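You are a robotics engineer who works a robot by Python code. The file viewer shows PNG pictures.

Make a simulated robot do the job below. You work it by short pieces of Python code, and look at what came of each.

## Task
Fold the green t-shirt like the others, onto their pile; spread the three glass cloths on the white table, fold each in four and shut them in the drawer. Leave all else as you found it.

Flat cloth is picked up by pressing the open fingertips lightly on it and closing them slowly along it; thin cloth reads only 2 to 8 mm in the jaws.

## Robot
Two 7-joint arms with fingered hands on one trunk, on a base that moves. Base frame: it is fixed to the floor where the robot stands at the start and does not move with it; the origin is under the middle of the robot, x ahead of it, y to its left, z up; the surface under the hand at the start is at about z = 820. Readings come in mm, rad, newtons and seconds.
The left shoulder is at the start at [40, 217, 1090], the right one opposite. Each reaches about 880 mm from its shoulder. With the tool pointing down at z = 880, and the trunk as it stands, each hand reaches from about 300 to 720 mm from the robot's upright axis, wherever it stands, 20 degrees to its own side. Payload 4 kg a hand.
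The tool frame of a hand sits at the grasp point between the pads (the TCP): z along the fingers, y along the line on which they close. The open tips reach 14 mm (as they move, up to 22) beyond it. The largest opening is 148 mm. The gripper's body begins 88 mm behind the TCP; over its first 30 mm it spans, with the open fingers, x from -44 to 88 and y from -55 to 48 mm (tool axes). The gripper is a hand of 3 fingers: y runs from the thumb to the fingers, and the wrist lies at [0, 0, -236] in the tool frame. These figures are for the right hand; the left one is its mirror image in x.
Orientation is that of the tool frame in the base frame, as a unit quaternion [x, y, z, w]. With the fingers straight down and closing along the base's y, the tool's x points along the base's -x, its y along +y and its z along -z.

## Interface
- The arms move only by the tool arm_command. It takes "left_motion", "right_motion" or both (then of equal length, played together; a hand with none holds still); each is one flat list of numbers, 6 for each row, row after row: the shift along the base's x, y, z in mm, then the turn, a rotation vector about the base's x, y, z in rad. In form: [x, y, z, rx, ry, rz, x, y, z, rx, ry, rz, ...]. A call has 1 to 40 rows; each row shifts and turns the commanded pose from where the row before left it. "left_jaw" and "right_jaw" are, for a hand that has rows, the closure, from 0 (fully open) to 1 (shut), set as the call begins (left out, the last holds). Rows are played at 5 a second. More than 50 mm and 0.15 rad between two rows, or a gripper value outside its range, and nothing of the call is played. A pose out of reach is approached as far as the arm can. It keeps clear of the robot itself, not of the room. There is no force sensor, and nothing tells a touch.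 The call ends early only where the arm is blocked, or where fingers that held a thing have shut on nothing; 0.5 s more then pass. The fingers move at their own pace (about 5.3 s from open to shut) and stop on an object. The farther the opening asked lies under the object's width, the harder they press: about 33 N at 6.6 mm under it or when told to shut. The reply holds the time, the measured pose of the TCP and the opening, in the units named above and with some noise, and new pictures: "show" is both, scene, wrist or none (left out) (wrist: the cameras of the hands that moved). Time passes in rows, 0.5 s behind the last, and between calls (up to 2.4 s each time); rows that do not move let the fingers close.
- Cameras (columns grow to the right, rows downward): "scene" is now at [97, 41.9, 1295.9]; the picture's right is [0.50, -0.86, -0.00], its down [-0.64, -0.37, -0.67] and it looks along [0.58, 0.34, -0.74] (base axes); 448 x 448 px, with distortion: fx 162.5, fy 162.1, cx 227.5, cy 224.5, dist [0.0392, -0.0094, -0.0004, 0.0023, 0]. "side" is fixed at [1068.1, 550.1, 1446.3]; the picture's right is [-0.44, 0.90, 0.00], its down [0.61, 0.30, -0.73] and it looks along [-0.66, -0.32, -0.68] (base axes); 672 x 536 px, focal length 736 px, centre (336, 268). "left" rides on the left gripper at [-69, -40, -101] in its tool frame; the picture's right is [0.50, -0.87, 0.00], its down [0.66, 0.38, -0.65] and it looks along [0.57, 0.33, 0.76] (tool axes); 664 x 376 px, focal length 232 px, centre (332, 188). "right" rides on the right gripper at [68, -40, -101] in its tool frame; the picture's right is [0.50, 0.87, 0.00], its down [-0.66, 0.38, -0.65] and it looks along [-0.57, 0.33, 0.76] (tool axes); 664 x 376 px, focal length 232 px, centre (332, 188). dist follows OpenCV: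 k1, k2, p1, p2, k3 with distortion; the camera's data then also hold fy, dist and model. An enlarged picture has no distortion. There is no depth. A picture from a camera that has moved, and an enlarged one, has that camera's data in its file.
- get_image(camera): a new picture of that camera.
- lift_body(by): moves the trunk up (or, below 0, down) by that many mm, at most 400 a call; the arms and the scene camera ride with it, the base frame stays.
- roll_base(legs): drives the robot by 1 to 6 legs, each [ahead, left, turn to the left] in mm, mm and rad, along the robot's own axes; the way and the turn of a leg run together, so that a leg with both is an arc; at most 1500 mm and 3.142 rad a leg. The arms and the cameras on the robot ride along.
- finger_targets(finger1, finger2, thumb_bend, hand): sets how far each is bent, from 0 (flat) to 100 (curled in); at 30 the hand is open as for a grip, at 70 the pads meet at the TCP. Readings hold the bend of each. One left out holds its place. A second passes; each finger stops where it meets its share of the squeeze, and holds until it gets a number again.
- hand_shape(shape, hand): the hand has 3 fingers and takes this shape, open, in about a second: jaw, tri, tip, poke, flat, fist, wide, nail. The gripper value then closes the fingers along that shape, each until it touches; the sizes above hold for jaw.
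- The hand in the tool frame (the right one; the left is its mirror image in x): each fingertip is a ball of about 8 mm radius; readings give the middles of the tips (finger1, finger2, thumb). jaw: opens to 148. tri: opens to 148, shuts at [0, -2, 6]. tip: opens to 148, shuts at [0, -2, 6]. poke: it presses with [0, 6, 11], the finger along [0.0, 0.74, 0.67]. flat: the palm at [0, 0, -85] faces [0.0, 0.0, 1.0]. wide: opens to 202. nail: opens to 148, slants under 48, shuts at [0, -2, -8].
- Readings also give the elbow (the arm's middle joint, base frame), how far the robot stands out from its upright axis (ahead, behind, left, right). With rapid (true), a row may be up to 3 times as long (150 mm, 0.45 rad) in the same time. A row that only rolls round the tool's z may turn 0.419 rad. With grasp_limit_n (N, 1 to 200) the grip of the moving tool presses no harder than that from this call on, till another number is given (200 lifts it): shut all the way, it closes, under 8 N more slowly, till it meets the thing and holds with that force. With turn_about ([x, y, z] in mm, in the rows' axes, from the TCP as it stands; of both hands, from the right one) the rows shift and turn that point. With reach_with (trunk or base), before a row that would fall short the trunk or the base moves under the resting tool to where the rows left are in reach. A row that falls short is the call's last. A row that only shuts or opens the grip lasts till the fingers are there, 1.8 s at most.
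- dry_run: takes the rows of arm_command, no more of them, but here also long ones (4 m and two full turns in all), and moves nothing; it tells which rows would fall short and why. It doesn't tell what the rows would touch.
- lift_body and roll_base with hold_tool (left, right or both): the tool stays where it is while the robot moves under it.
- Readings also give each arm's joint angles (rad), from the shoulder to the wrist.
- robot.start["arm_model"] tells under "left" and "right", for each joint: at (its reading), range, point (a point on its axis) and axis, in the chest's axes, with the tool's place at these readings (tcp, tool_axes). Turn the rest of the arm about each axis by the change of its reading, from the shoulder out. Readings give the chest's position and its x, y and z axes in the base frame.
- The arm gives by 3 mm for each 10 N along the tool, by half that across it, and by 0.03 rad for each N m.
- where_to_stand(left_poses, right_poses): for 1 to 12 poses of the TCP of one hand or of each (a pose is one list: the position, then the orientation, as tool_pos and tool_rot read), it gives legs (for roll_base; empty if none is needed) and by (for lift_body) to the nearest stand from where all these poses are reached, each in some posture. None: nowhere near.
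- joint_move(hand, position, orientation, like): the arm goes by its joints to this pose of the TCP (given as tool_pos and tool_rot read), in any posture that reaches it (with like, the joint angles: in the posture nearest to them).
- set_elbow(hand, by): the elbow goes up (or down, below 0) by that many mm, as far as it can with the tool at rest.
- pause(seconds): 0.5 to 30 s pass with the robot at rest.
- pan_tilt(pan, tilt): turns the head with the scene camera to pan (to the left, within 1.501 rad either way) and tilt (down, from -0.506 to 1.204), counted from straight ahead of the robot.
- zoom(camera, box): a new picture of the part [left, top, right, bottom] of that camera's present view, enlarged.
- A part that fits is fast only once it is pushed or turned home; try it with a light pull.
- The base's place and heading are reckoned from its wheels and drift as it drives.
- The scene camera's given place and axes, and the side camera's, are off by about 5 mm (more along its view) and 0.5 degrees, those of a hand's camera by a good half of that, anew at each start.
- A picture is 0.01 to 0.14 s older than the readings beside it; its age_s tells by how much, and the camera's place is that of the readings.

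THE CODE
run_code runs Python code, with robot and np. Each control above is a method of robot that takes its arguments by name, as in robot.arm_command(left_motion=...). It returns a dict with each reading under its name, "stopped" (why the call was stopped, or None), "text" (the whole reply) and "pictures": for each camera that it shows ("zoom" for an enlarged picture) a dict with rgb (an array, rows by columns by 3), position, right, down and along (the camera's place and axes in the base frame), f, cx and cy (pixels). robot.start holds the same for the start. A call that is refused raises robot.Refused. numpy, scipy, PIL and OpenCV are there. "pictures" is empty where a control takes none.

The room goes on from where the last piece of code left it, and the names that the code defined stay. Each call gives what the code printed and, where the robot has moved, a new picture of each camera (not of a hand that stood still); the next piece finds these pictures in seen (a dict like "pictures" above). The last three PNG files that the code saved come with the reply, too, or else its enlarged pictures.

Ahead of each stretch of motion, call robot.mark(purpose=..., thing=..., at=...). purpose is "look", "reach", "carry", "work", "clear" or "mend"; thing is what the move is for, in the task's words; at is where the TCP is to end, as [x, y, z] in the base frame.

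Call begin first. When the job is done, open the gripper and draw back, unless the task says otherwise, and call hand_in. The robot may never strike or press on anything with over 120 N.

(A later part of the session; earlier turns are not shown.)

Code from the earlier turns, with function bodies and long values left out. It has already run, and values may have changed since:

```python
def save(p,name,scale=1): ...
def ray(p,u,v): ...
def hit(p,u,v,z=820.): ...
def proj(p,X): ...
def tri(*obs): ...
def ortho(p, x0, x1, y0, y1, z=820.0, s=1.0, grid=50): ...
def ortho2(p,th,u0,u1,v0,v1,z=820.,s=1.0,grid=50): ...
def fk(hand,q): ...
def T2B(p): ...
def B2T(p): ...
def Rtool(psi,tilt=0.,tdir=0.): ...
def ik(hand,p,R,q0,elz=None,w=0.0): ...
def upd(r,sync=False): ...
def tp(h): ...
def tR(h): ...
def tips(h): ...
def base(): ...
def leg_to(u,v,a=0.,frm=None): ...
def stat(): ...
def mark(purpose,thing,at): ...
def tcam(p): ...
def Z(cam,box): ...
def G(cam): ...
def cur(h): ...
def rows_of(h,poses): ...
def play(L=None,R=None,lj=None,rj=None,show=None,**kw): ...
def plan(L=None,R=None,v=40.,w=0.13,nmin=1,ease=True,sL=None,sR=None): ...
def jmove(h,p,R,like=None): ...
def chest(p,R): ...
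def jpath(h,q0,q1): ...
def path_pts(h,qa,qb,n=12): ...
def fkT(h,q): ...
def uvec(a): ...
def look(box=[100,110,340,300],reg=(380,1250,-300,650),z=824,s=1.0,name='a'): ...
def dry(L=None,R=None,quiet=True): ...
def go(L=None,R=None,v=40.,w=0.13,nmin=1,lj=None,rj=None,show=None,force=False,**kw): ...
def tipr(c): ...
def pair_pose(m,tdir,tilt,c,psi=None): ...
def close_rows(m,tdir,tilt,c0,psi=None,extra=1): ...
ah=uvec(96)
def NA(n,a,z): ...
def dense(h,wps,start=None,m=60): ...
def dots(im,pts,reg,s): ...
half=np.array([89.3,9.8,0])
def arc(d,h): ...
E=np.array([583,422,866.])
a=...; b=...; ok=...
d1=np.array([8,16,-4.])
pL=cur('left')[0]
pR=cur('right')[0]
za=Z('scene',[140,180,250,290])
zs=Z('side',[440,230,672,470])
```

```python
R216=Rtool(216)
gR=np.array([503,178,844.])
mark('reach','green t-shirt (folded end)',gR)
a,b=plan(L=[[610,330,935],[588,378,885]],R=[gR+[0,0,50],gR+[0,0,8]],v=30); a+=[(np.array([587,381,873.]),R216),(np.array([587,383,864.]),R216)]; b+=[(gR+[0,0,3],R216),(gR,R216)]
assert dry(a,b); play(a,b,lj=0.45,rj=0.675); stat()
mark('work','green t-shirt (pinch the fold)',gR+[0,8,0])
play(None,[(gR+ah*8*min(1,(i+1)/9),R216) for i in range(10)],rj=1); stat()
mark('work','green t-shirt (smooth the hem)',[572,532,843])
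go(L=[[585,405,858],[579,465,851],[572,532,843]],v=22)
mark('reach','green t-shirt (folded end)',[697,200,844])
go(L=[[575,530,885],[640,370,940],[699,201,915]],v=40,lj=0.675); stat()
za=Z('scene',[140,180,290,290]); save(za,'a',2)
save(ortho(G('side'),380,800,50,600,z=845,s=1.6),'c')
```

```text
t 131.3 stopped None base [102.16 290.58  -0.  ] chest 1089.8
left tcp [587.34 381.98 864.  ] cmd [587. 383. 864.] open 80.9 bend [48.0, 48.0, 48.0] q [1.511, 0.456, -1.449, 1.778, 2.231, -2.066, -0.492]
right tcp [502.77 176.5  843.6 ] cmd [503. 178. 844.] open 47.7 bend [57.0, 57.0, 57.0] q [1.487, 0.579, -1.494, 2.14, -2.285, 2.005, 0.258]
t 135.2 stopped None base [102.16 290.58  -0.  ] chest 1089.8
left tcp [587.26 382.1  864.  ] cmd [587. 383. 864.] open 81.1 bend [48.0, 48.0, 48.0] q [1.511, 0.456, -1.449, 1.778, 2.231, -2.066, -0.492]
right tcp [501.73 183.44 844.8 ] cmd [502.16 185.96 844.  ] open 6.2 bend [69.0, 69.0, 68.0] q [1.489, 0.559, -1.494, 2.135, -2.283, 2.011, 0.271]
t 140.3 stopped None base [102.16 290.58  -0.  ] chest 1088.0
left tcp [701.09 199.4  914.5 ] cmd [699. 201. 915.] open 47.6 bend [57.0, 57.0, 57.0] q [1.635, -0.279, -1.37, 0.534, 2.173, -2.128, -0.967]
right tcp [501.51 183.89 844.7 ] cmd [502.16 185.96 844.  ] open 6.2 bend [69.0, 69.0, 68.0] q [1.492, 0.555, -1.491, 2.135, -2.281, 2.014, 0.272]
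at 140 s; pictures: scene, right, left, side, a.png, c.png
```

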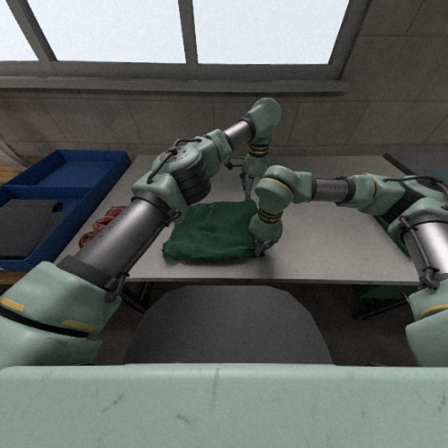

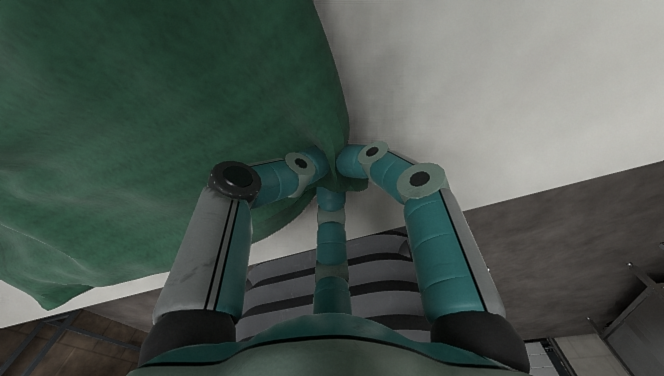

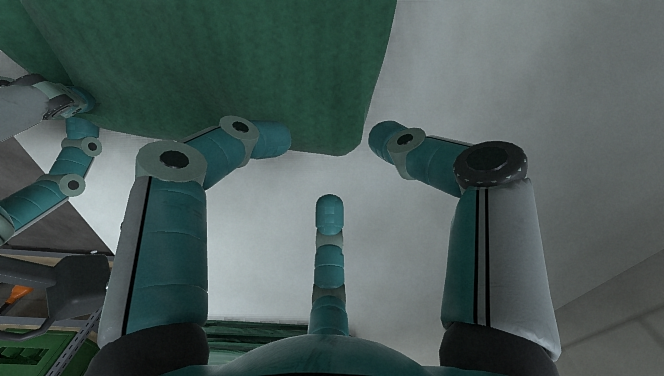

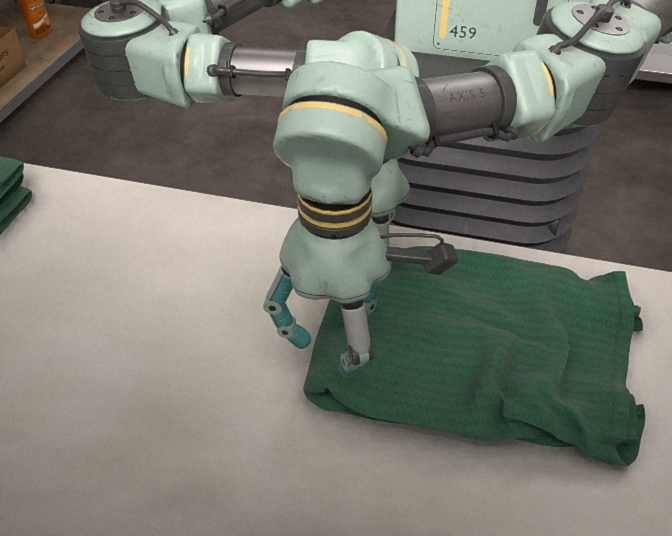

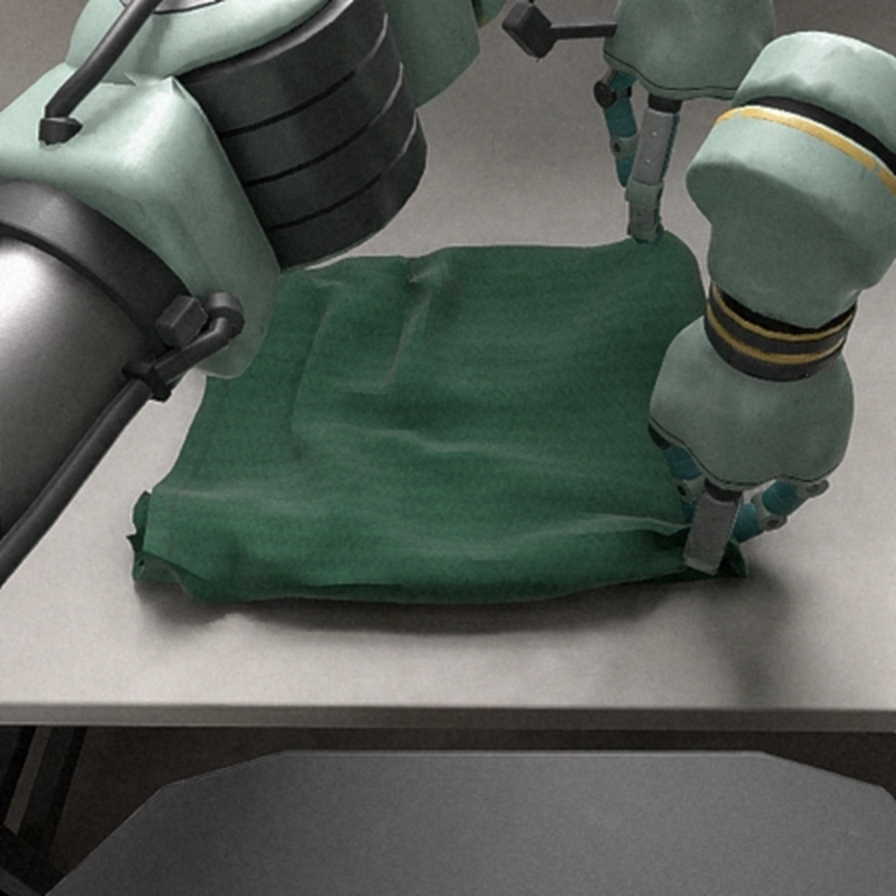

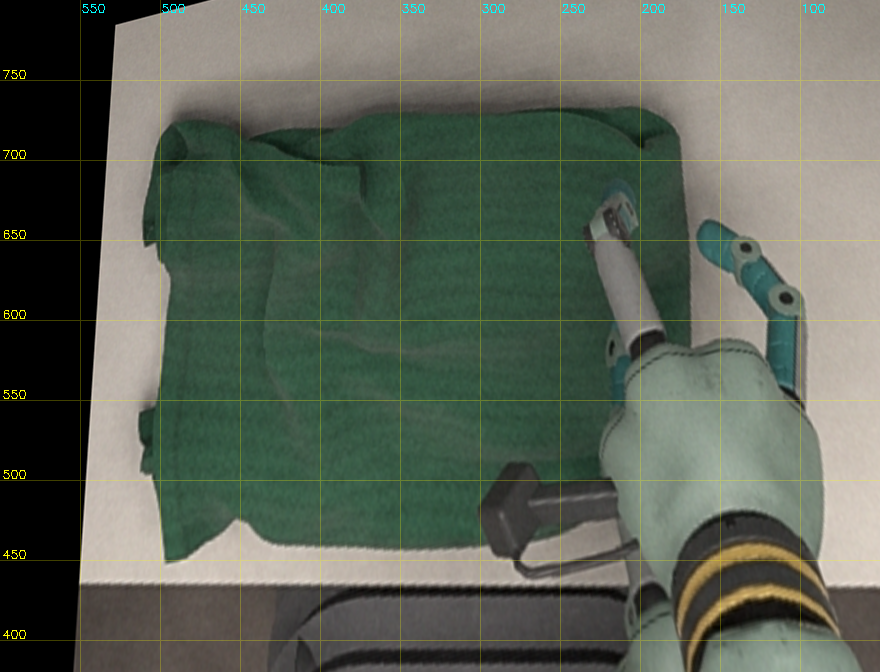

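```python
pl=G('left'); print(hit(pl,345,156,840),hit(pl,300,152,840))
gL=np.array([685,192,843.])
a,_=plan(L=[gL+[0,0,8]],v=28); a+=[(gL+[0,0,3],R216),(gL,R216)]
assert dry(a); play(a); stat()
mark('work','green t-shirt (pinch the fold)',gL+[0,8,0])
play([(gL+ah*8*min(1,(i+1)/9),R216) for i in range(10)],None,lj=1); stat()
mark('carry','green t-shirt',[460,-412,895])
go(L=[cur('left')[0]+[0,8,35],cur('left')[0]+[-2,40,95]],R=[cur('right')[0]+[0,8,35],cur('right')[0]+[-2,40,94]],v=25); stat()
```

```text
[715.68 166.08 840.  ] [675.43 165.89 840.  ]
t 141.9 stopped None base [102.16 290.58  -0.  ] chest 1088.1
left tcp [685.77 190.26 844.6 ] cmd [685. 192. 843.] open 47.9 bend [58.0, 57.0, 57.0] q [1.504, -0.232, -1.407, 0.707, 2.049, -2.007, -0.916]
right tcp [501.26 183.64 844.8 ] cmd [502.16 185.96 844.  ] open 6.2 bend [69.0, 69.0, 68.0] q [1.491, 0.557, -1.491, 2.135, -2.281, 2.012, 0.272]
t 145.4 stopped None base [102.16 290.58  -0.  ] chest 1088.1
left tcp [683.96 196.44 844.3 ] cmd [684.16 199.96 843.  ] open 15.0 bend [70.0, 69.0, 67.0] q [1.499, -0.199, -1.407, 0.766, 2.058, -2.011, -0.89]
right tcp [501.55 183.58 844.8 ] cmd [502.16 185.96 844.  ] open 6.2 bend [69.0, 69.0, 68.0] q [1.491, 0.557, -1.491, 2.135, -2.281, 2.012, 0.271]
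t 148.0 stopped None base [102.16 290.58  -0.  ] chest 1088.0
left tcp [681.97 239.4  938.1 ] cmd [682.16 239.96 938.  ] open 14.8 bend [70.0, 69.0, 67.0] q [1.655, -0.07, -1.382, 0.927, 2.302, -2.204, -0.731]
right tcp [499.59 223.67 937.2 ] cmd [500.16 225.96 938.  ] open 6.2 bend [69.0, 69.0, 68.0] q [1.674, 0.431, -1.396, 2.054, -2.126, 2.133, 0.274]
at 148 s; pictures: scene, right, left, side
```

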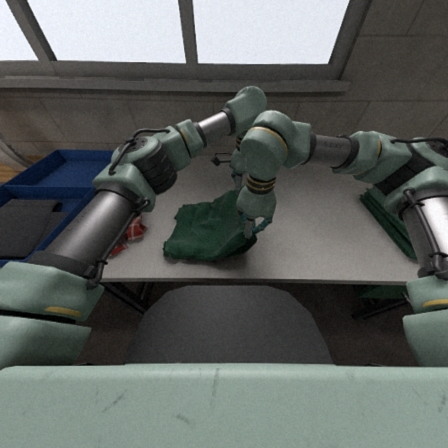

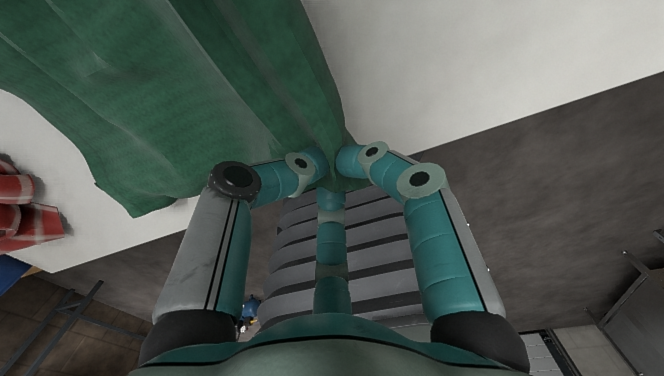

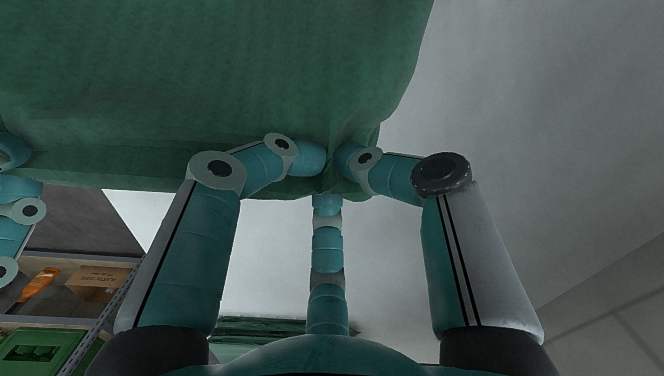

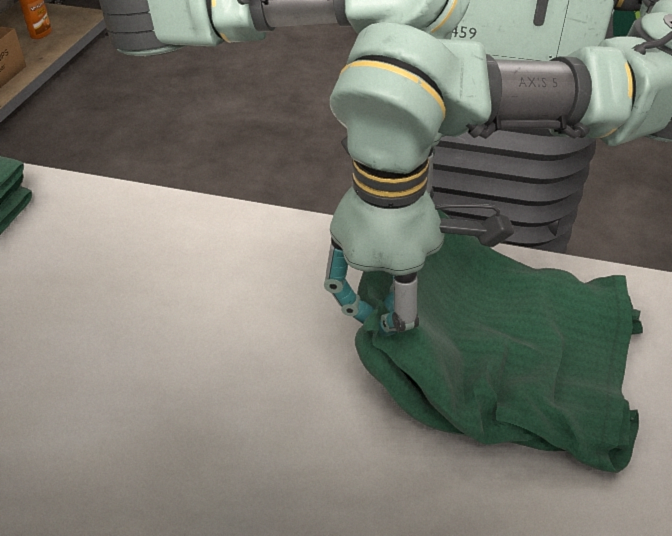

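```python
go(L=[[680,290,1020]],R=[[498,276,1020]],v=35)
upd(robot.lift_body(by=170),True); stat()
c0=(cur('left')[0]+cur('right')[0])/2; hv=(cur('left')[0]-cur('right')[0])/2; a0=np.degrees(np.arctan2(hv[1],hv[0])); hl=np.linalg.norm(hv[:2]); print(c0,a0,hl)
Lw=[];Rw=[]
for s in np.linspace(0,1,6)[1:]:
    c=c0+np.array([60,0,0])*s+np.array([0,0,1262-c0[2]])*min(1,s*2); ang=a0+(90-a0)*s
    Rr=Rtool(216+(90-a0)*s,45*s*s,0)
    Lw.append((c+hl*uvec(ang),Rr)); Rw.append((c-hl*uvec(ang),Rr))
a,b=plan(L=Lw,R=Rw,v=30,w=0.11)
if dry(a,b): play(a,b); stat()
```

```text
t 152.1 stopped None base [102.16 290.58  -0.  ] chest 1257.7
left tcp [ 680.19  289.96 1189.1 ] cmd [ 680.19  289.96 1189.1 ] open 14.8 bend [70.0, 69.0, 67.0] q [1.806, 0.04, -1.396, 0.977, 2.538, -2.351, -0.663]
right tcp [ 498.34  273.82 1188.5 ] cmd [ 498.34  273.82 1188.5 ] open 6.2 bend [69.0, 69.0, 68.0] q [1.827, 0.274, -1.321, 1.874, -2.047, 2.251, 0.223]
[ 589.27  281.89 1188.8 ] 5.07259621850094 91.28115906363152
t 156.1 stopped None base [102.16 290.58  -0.  ] chest 1258.5
left tcp [ 648.48  372.52 1262.7 ] cmd [ 649.27  373.17 1262.  ] open 14.4 bend [70.0, 70.0, 67.0] q [2.147, 0.476, -1.695, 2.03, 1.841, -1.754, 1.089]
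right tcp [ 648.64  191.37 1262.4 ] cmd [ 649.27  190.61 1262.  ] open 6.0 bend [70.0, 69.0, 68.0] q [2.103, 0.532, -1.641, 2.047, -2.419, 1.799, -1.141]
at 156 s; pictures: scene, right, left, side
```

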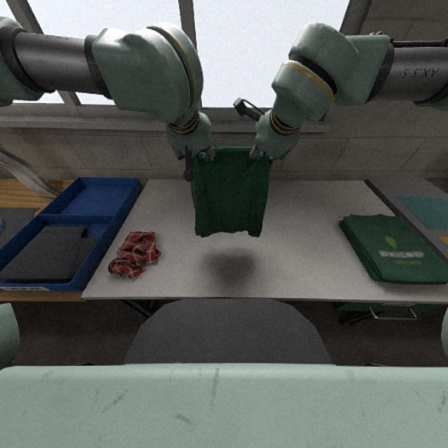

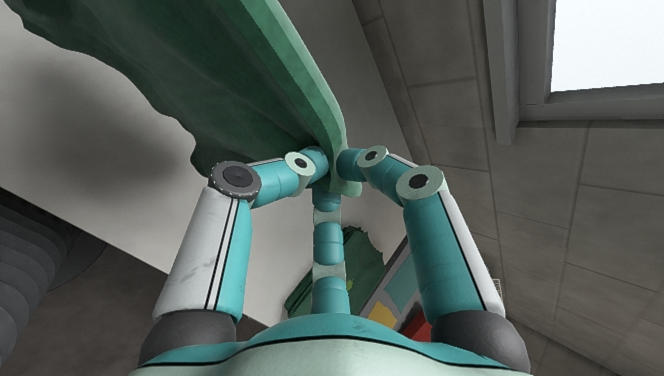

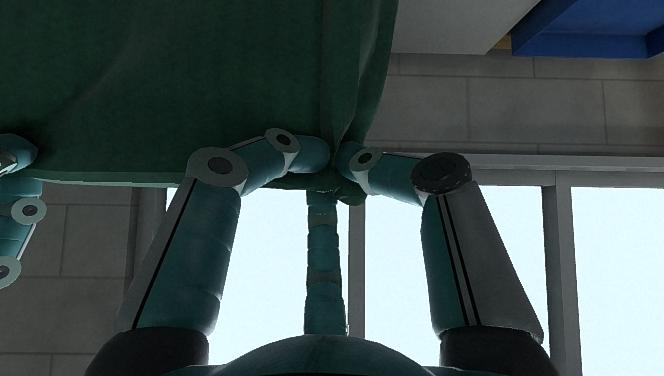

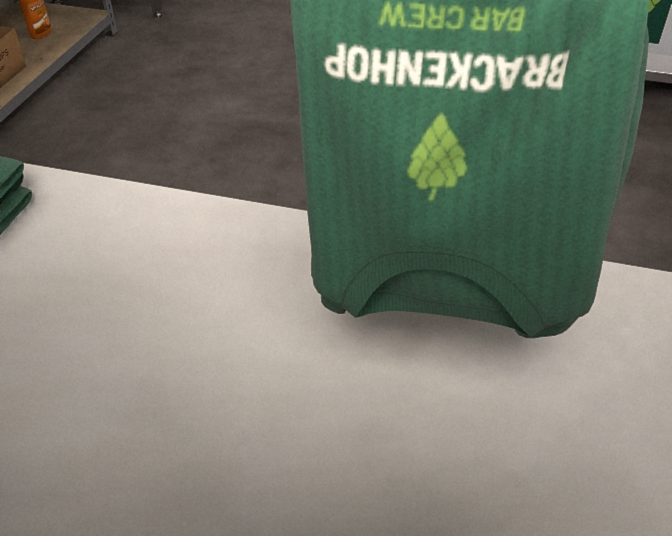

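```python
ps=G('side'); pc=Z('scene',[170,130,290,250]); save(pc,'a',2)
def hitu(p,u,v,U):
    o,d=ray(p,u,v); return o+d*(U-o[0])/d[0]
for U in (640,660,680): print(U,hitu(ps,357,316,U),hitu(ps,530,337,U),hitu(ps,312,283,U),hitu(ps,594,308,U),hitu(pc,125,398,U),hitu(pc,330,400,U))
mark('carry','green t-shirt',[460,-412,895])
upd(robot.roll_base(legs=[leg_to(-10,-412,0)]),True); stat()
```

```text
640 [640.   213.12 887.47] [640.   387.51 904.55] [640.   165.15 923.48] [640.   435.97 958.28] [640.   397.33 888.11] [640.   156.02 883.13]
660 [660.   217.51 909.12] [660.   385.14 925.54] [660.   171.41 943.74] [660.   431.73 977.19] [660.   402.19 861.31] [660.   149.66 856.11]
680 [680.   221.91 930.77] [680.   382.78 946.53] [680.   177.66 963.99] [680.   427.49 996.1 ] [680.   407.06 834.52] [680.   143.3  829.08]
t 161.8 stopped None base [  -1.37 -390.23   -0.  ] chest 1258.5
left tcp [ 543.94 -312.78 1262.7 ] cmd [ 543.94 -312.78 1262.7 ] open 14.4 bend [70.0, 70.0, 67.0] q [2.145, 0.476, -1.695, 2.03, 1.84, -1.754, 1.091]
right tcp [ 543.69 -494.46 1262.1 ] cmd [ 543.69 -494.46 1262.1 ] open 6.2 bend [70.0, 69.0, 67.0] q [2.107, 0.531, -1.644, 2.047, -2.417, 1.803, -1.143]
at 162 s; pictures: scene, right, left, side, a.png
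```

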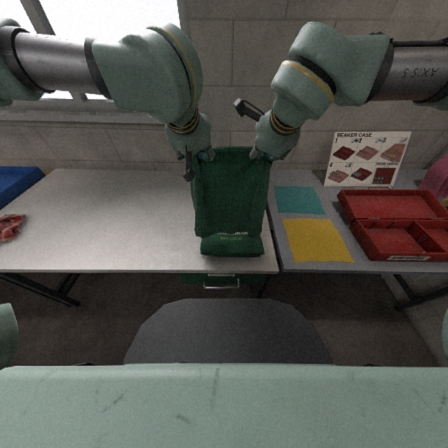

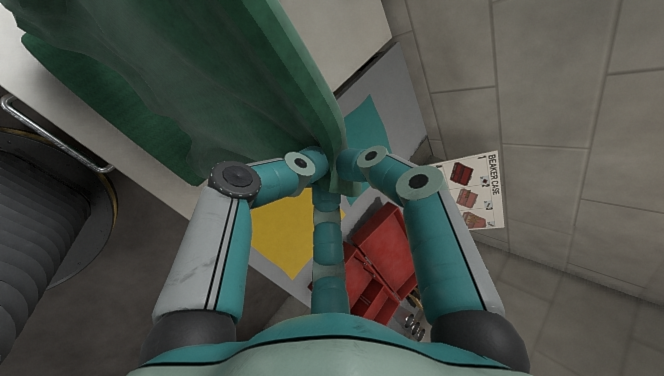

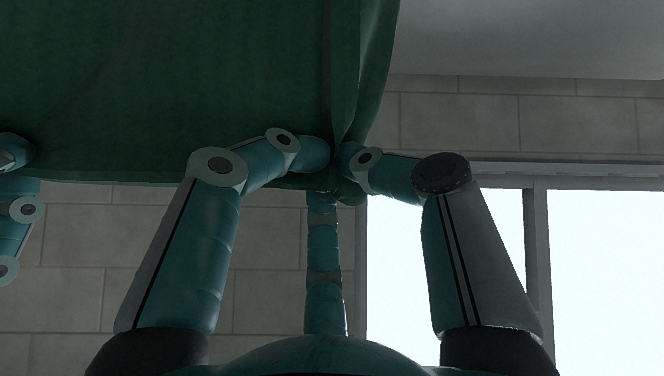

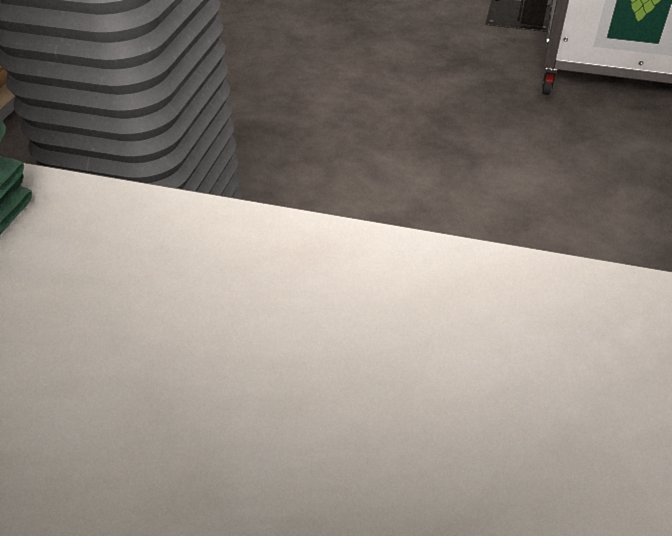

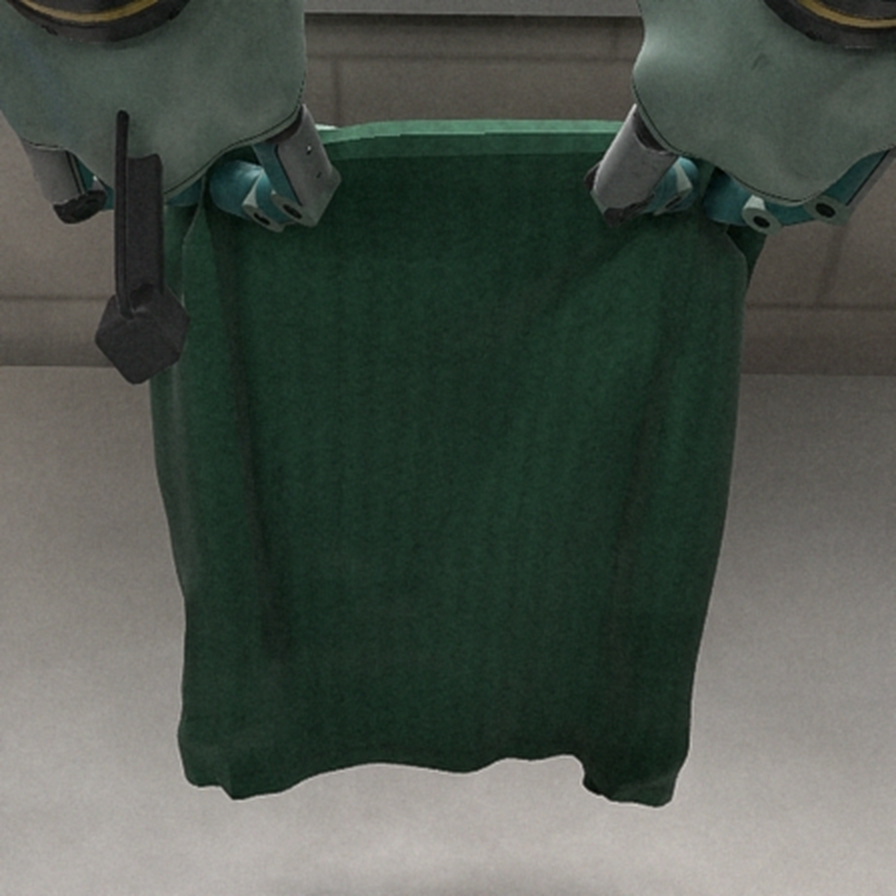

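```python
pc=Z('scene',[180,200,290,310]); save(pc,'a',2)
save(ortho(pc,380,850,-650,-200,z=868,s=1.8,grid=25),'b')
save(ortho(pc,380,850,-650,-200,z=821,s=1.8,grid=25),'c')
```

```text
at 163 s; pictures: a.png, b.png, c.png
```

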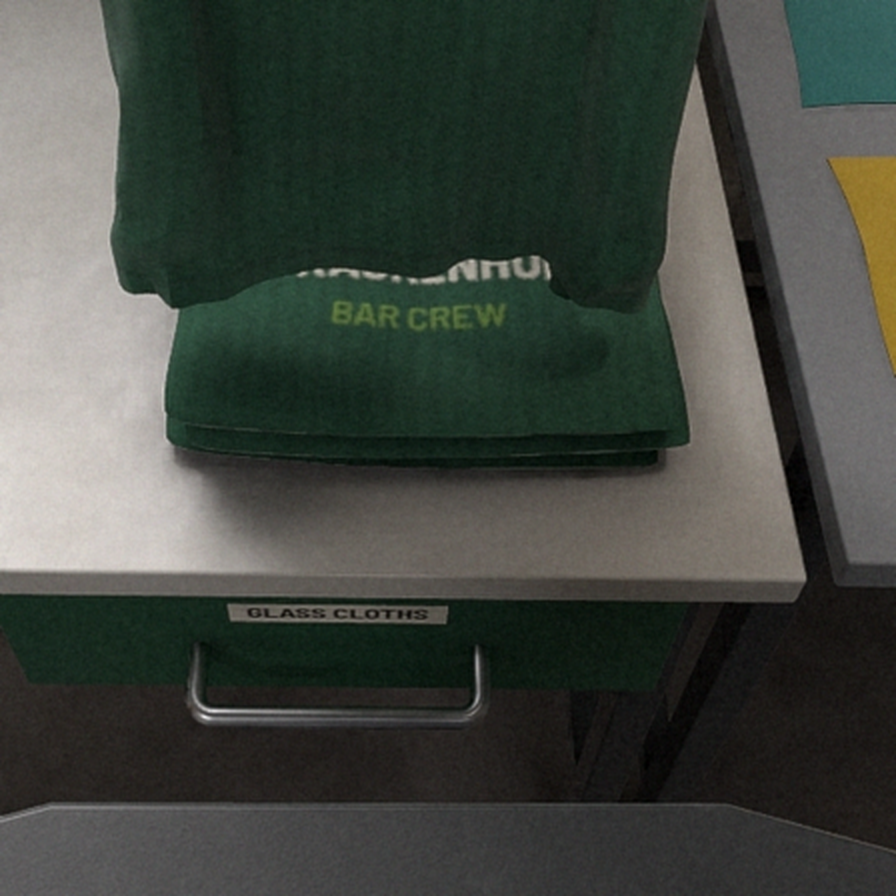

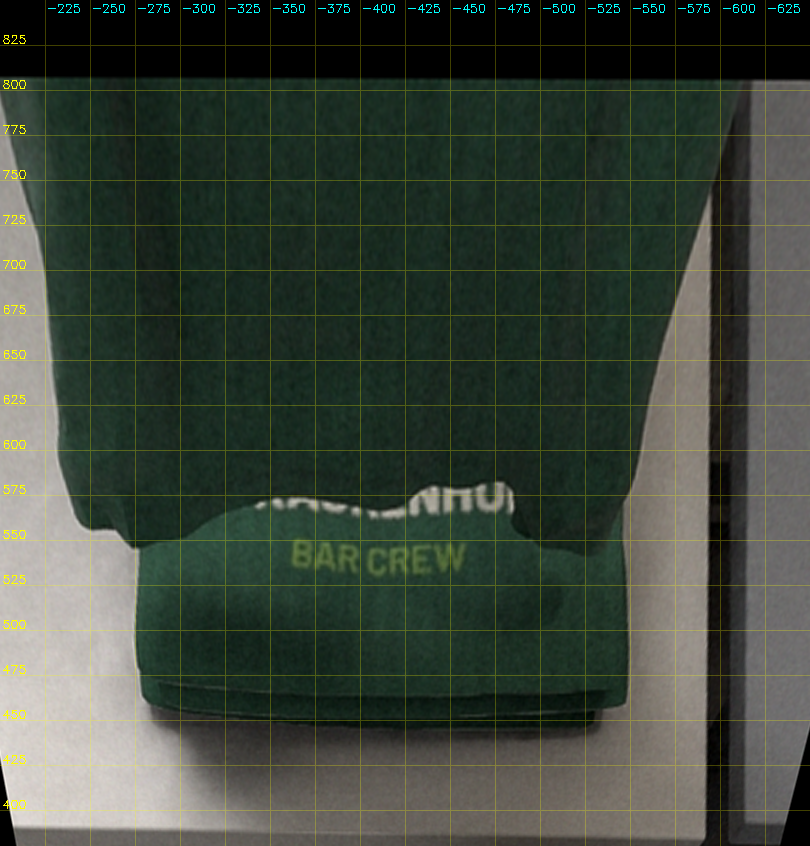

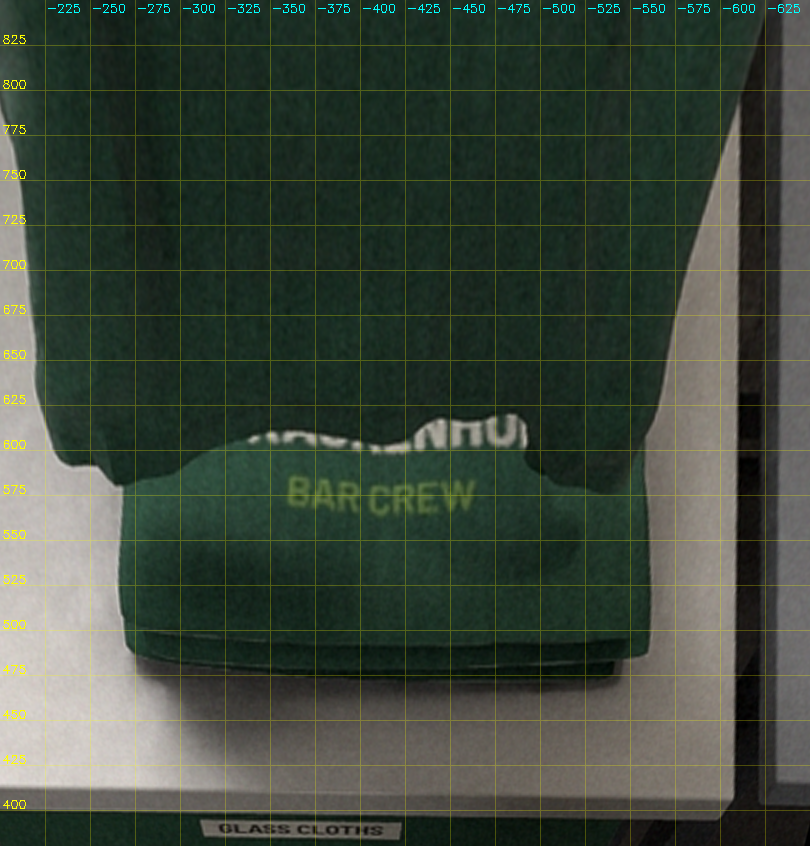

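```python
def two(c,tilt,psi=301,hl=91.):
    R=Rtool(psi,tilt,0); c=np.array(c,float); return (c+[0,hl,0],R),(c-[0,hl,0],R)
w1=[two([700,-412,1262],52),two([803,-418,1240],56)]
w2=[two([800,-418,1205],56),two([650,-418,1047],47),two([505,-418,903],36),two([480,-418,896],35)]
a,b=plan(L=[w[0] for w in w1],R=[w[1] for w in w1],v=35)
a2,b2=plan(L=[w[0] for w in w2],R=[w[1] for w in w2],v=25,sL=a[-1],sR=b[-1])
if dry(a+a2,b+b2):
    play(a,b); play(a2,b2); stat()
    pc=Z('scene',[170,170,300,300]); save(pc,'a',2)
    save(ortho(pc,380,880,-650,-200,z=890,s=1.8,grid=25),'b')
```

```text
dry: right hand would fall short: row 27, 30 (row 27: joint 3, 5 at its end (1 is at the shoulder); short by 14.0 mm and 0.0 rad; another posture of the arm reaches the last pose; with reach_with the robot looks for a place from which the rows are in reach)
left
at 163 s; pictures: scene, side
```

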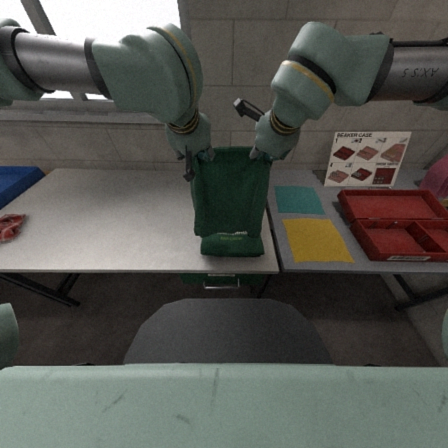

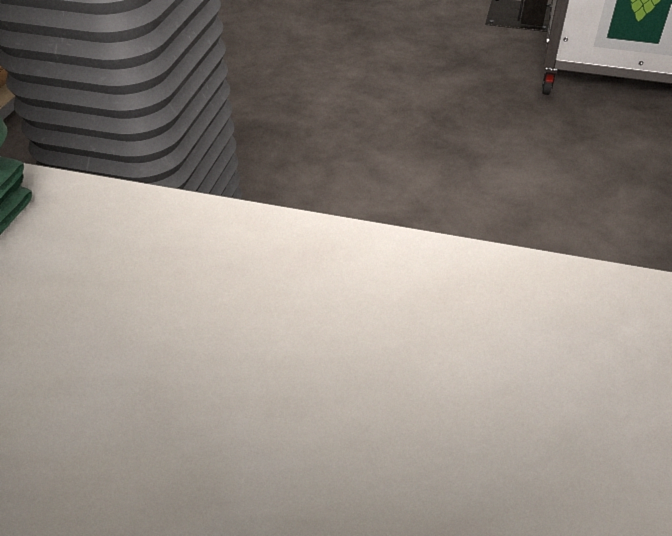

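```python
done=False
for t1,t2 in ((40,28),(35,22),(30,15),(25,8)):
    w1=[two([700,-412,1262],48),two([803,-418,1240],50)]
    w2=[two([800,-418,1205],49),two([650,-418,1047],t1),two([505,-418,903],t2+1),two([480,-418,896],t2)]
    a,b=plan(L=[w[0] for w in w1],R=[w[1] for w in w1],v=35)
    a2,b2=plan(L=[w[0] for w in w2],R=[w[1] for w in w2],v=25,sL=a[-1],sR=b[-1])
    if dry(a+a2,b+b2):
        print(t1,t2); play(a+a2,b+b2); stat(); done=True; break
if done:
    pc=Z('scene',[170,170,300,300]); save(pc,'a',2)
    save(ortho(pc,380,880,-650,-200,z=890,s=1.8,grid=25),'b')
```

```text
40 28
t 169.9 stopped None base [  -1.17 -390.27   -0.  ] chest 1258.8
left tcp [ 482.38 -326.5   900.2 ] cmd [ 480. -327.  896.] open 14.4 bend [70.0, 71.0, 67.0] q [1.403, 0.401, -1.902, 2.066, 1.246, -1.696, 1.335]
right tcp [ 482.49 -506.93  900.5 ] cmd [ 480. -509.  896.] open 6.0 bend [70.0, 69.0, 68.0] q [1.497, 0.51, -2.033, 2.126, -2.883, 1.541, -0.696]
at 170 s; pictures: scene, right, left, side, a.png, b.png
```

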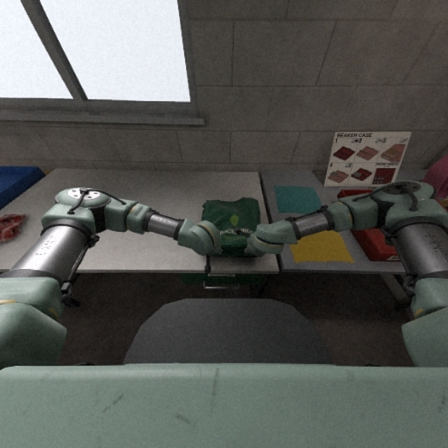

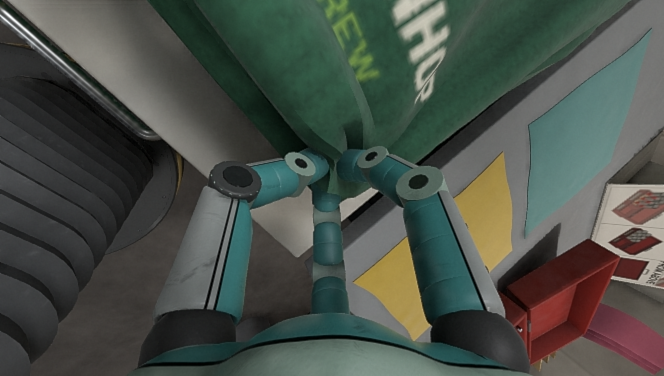

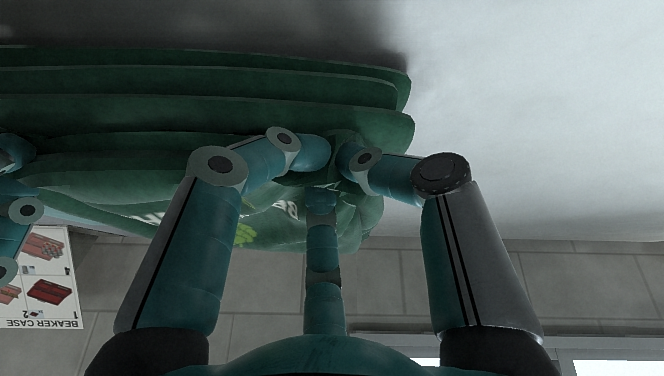

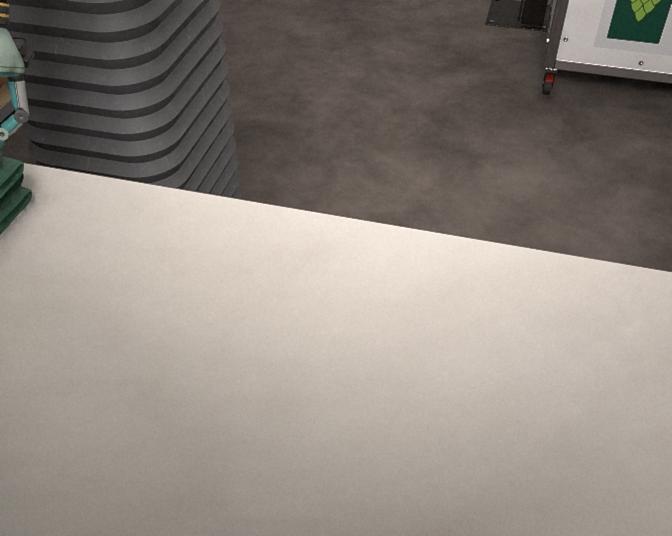

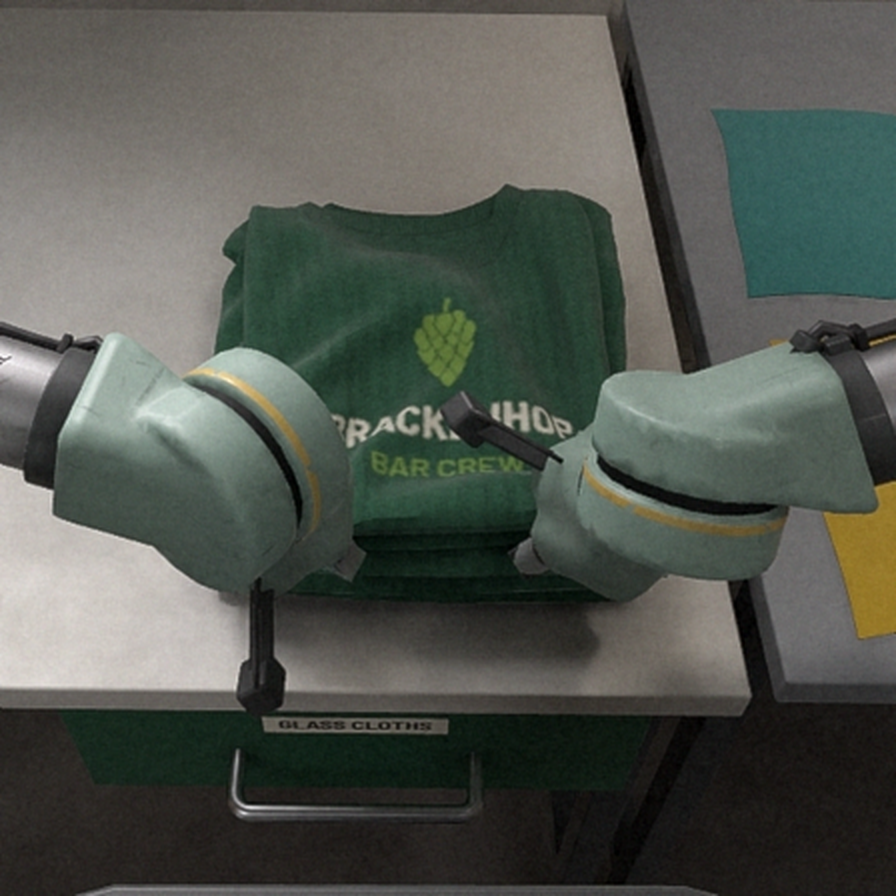

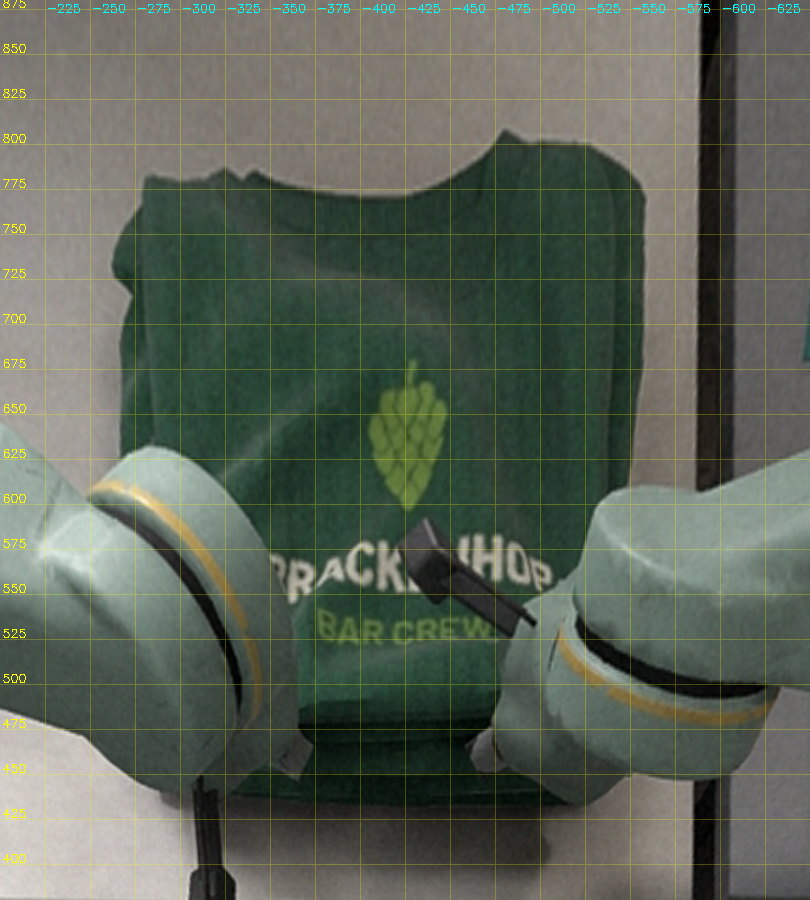

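```python
mark('clear','green t-shirt',[470,-250,1000])
pL=cur('left')[0]; pR=cur('right')[0]
go(L=[pL+[-4,0,8],pL+[-10,0,10]],R=[pR+[-4,0,8],pR+[-10,0,10]],nmin=7,lj=0.7,rj=0.7)
go(L=[(pL+[-42,0,16],Rtool(301,22,0)),(pL+[-45,30,70],Rtool(290,12,0)),([480,-215,1010],Rtool(270))],
   R=[(pR+[-42,0,16],Rtool(301,22,0)),(pR+[-45,-20,70],Rtool(280,12,0)),([480,-600,1010],Rtool(240))],v=30); stat()
pc=Z('scene',[180,175,290,285]); save(pc,'a',2)
save(ortho(pc,380,880,-650,-200,z=905,s=1.8,grid=25),'b')
```

```text
t 175.3 stopped None base [  -1.37 -390.23   -0.  ] chest 1258.6
left tcp [ 479.12 -215.43 1009.8 ] cmd [ 480. -215. 1010.] open 44.9 bend [58.0, 58.0, 58.0] q [1.662, 0.675, -1.738, 1.868, 2.14, -1.735, 0.147]
right tcp [ 479.47 -599.18 1010.8 ] cmd [ 480. -600. 1010.] open 44.5 bend [58.0, 58.0, 58.0] q [1.618, 0.749, -1.67, 1.869, -2.122, 1.799, -0.499]
at 175 s; pictures: scene, right, left, side, a.png, b.png
```

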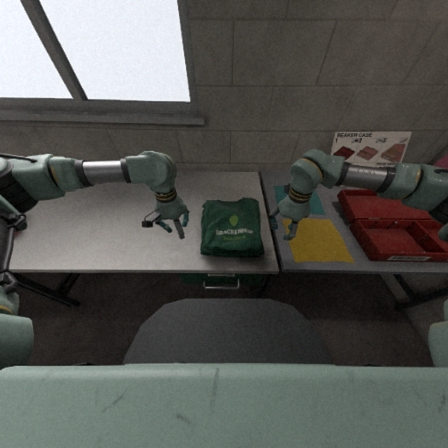

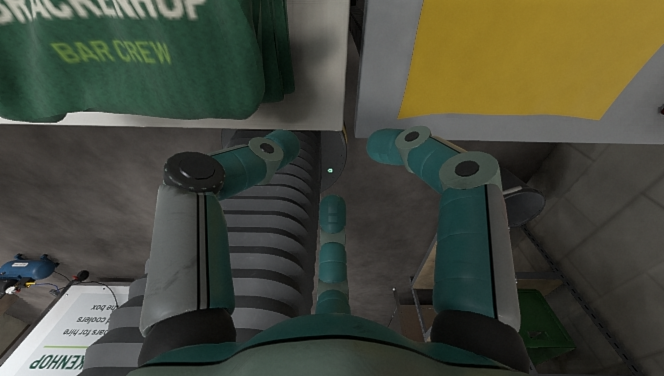

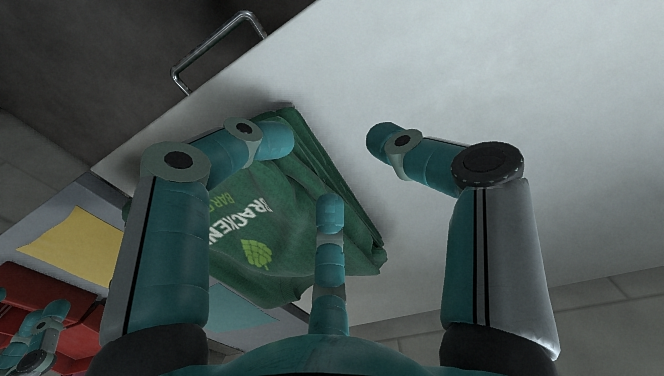

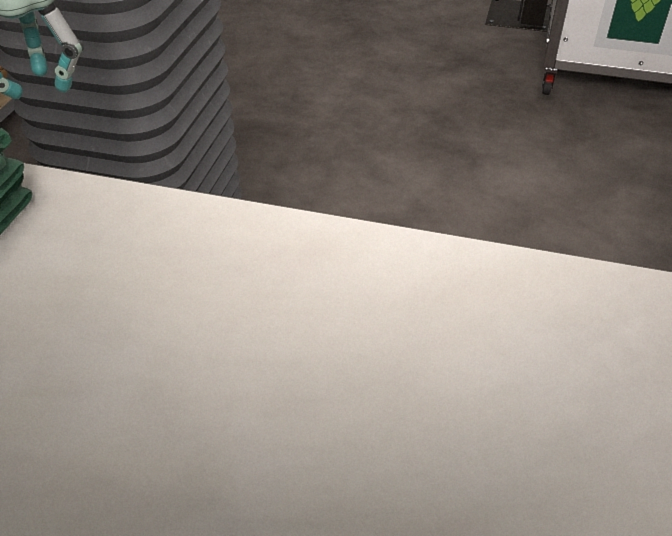

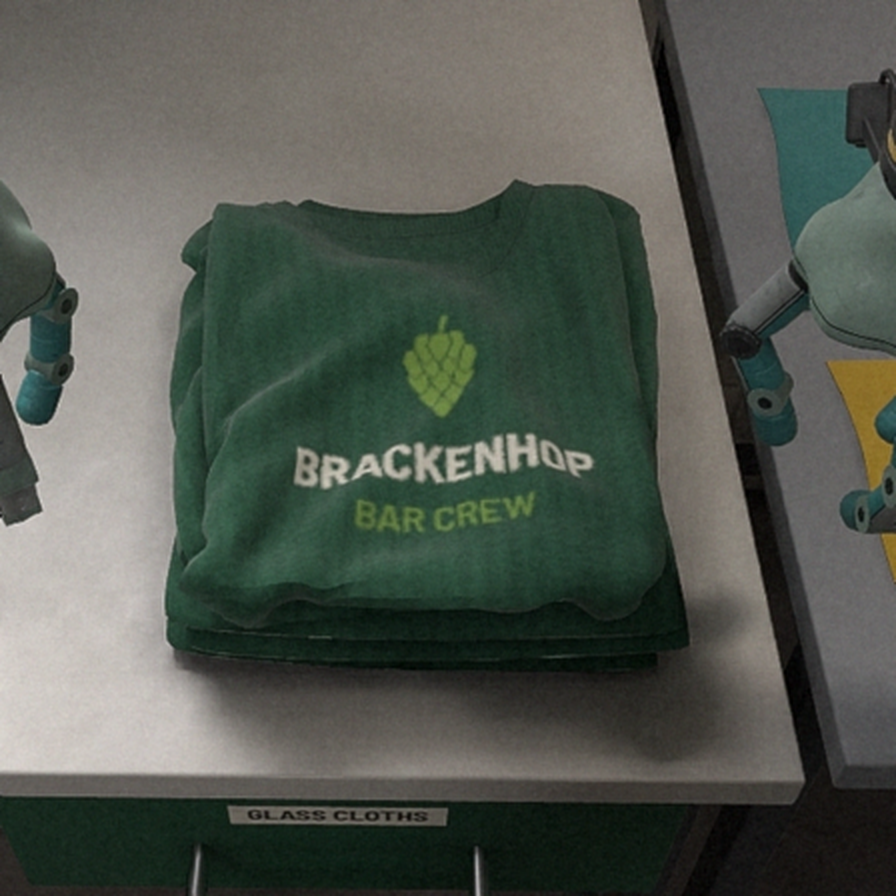

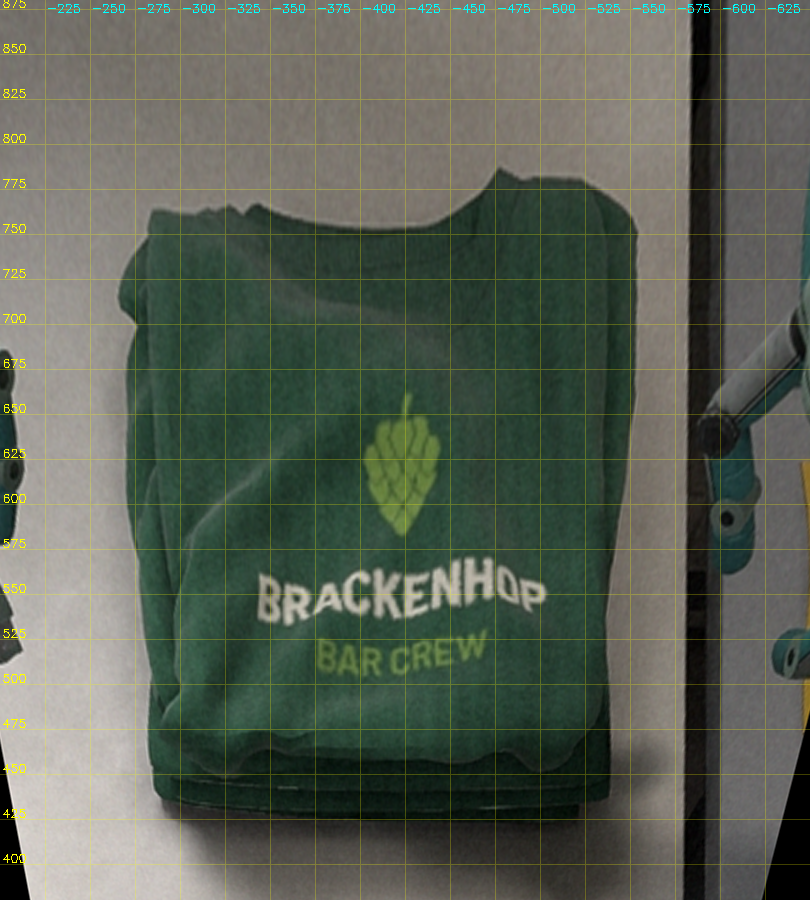

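```python
zl=Z('left',[190,100,400,320]); zr=Z('right',[0,0,300,150]); save(zl,'a',2); save(zr,'b',2)
```

```text
at 175 s; pictures: a.png, b.png
```

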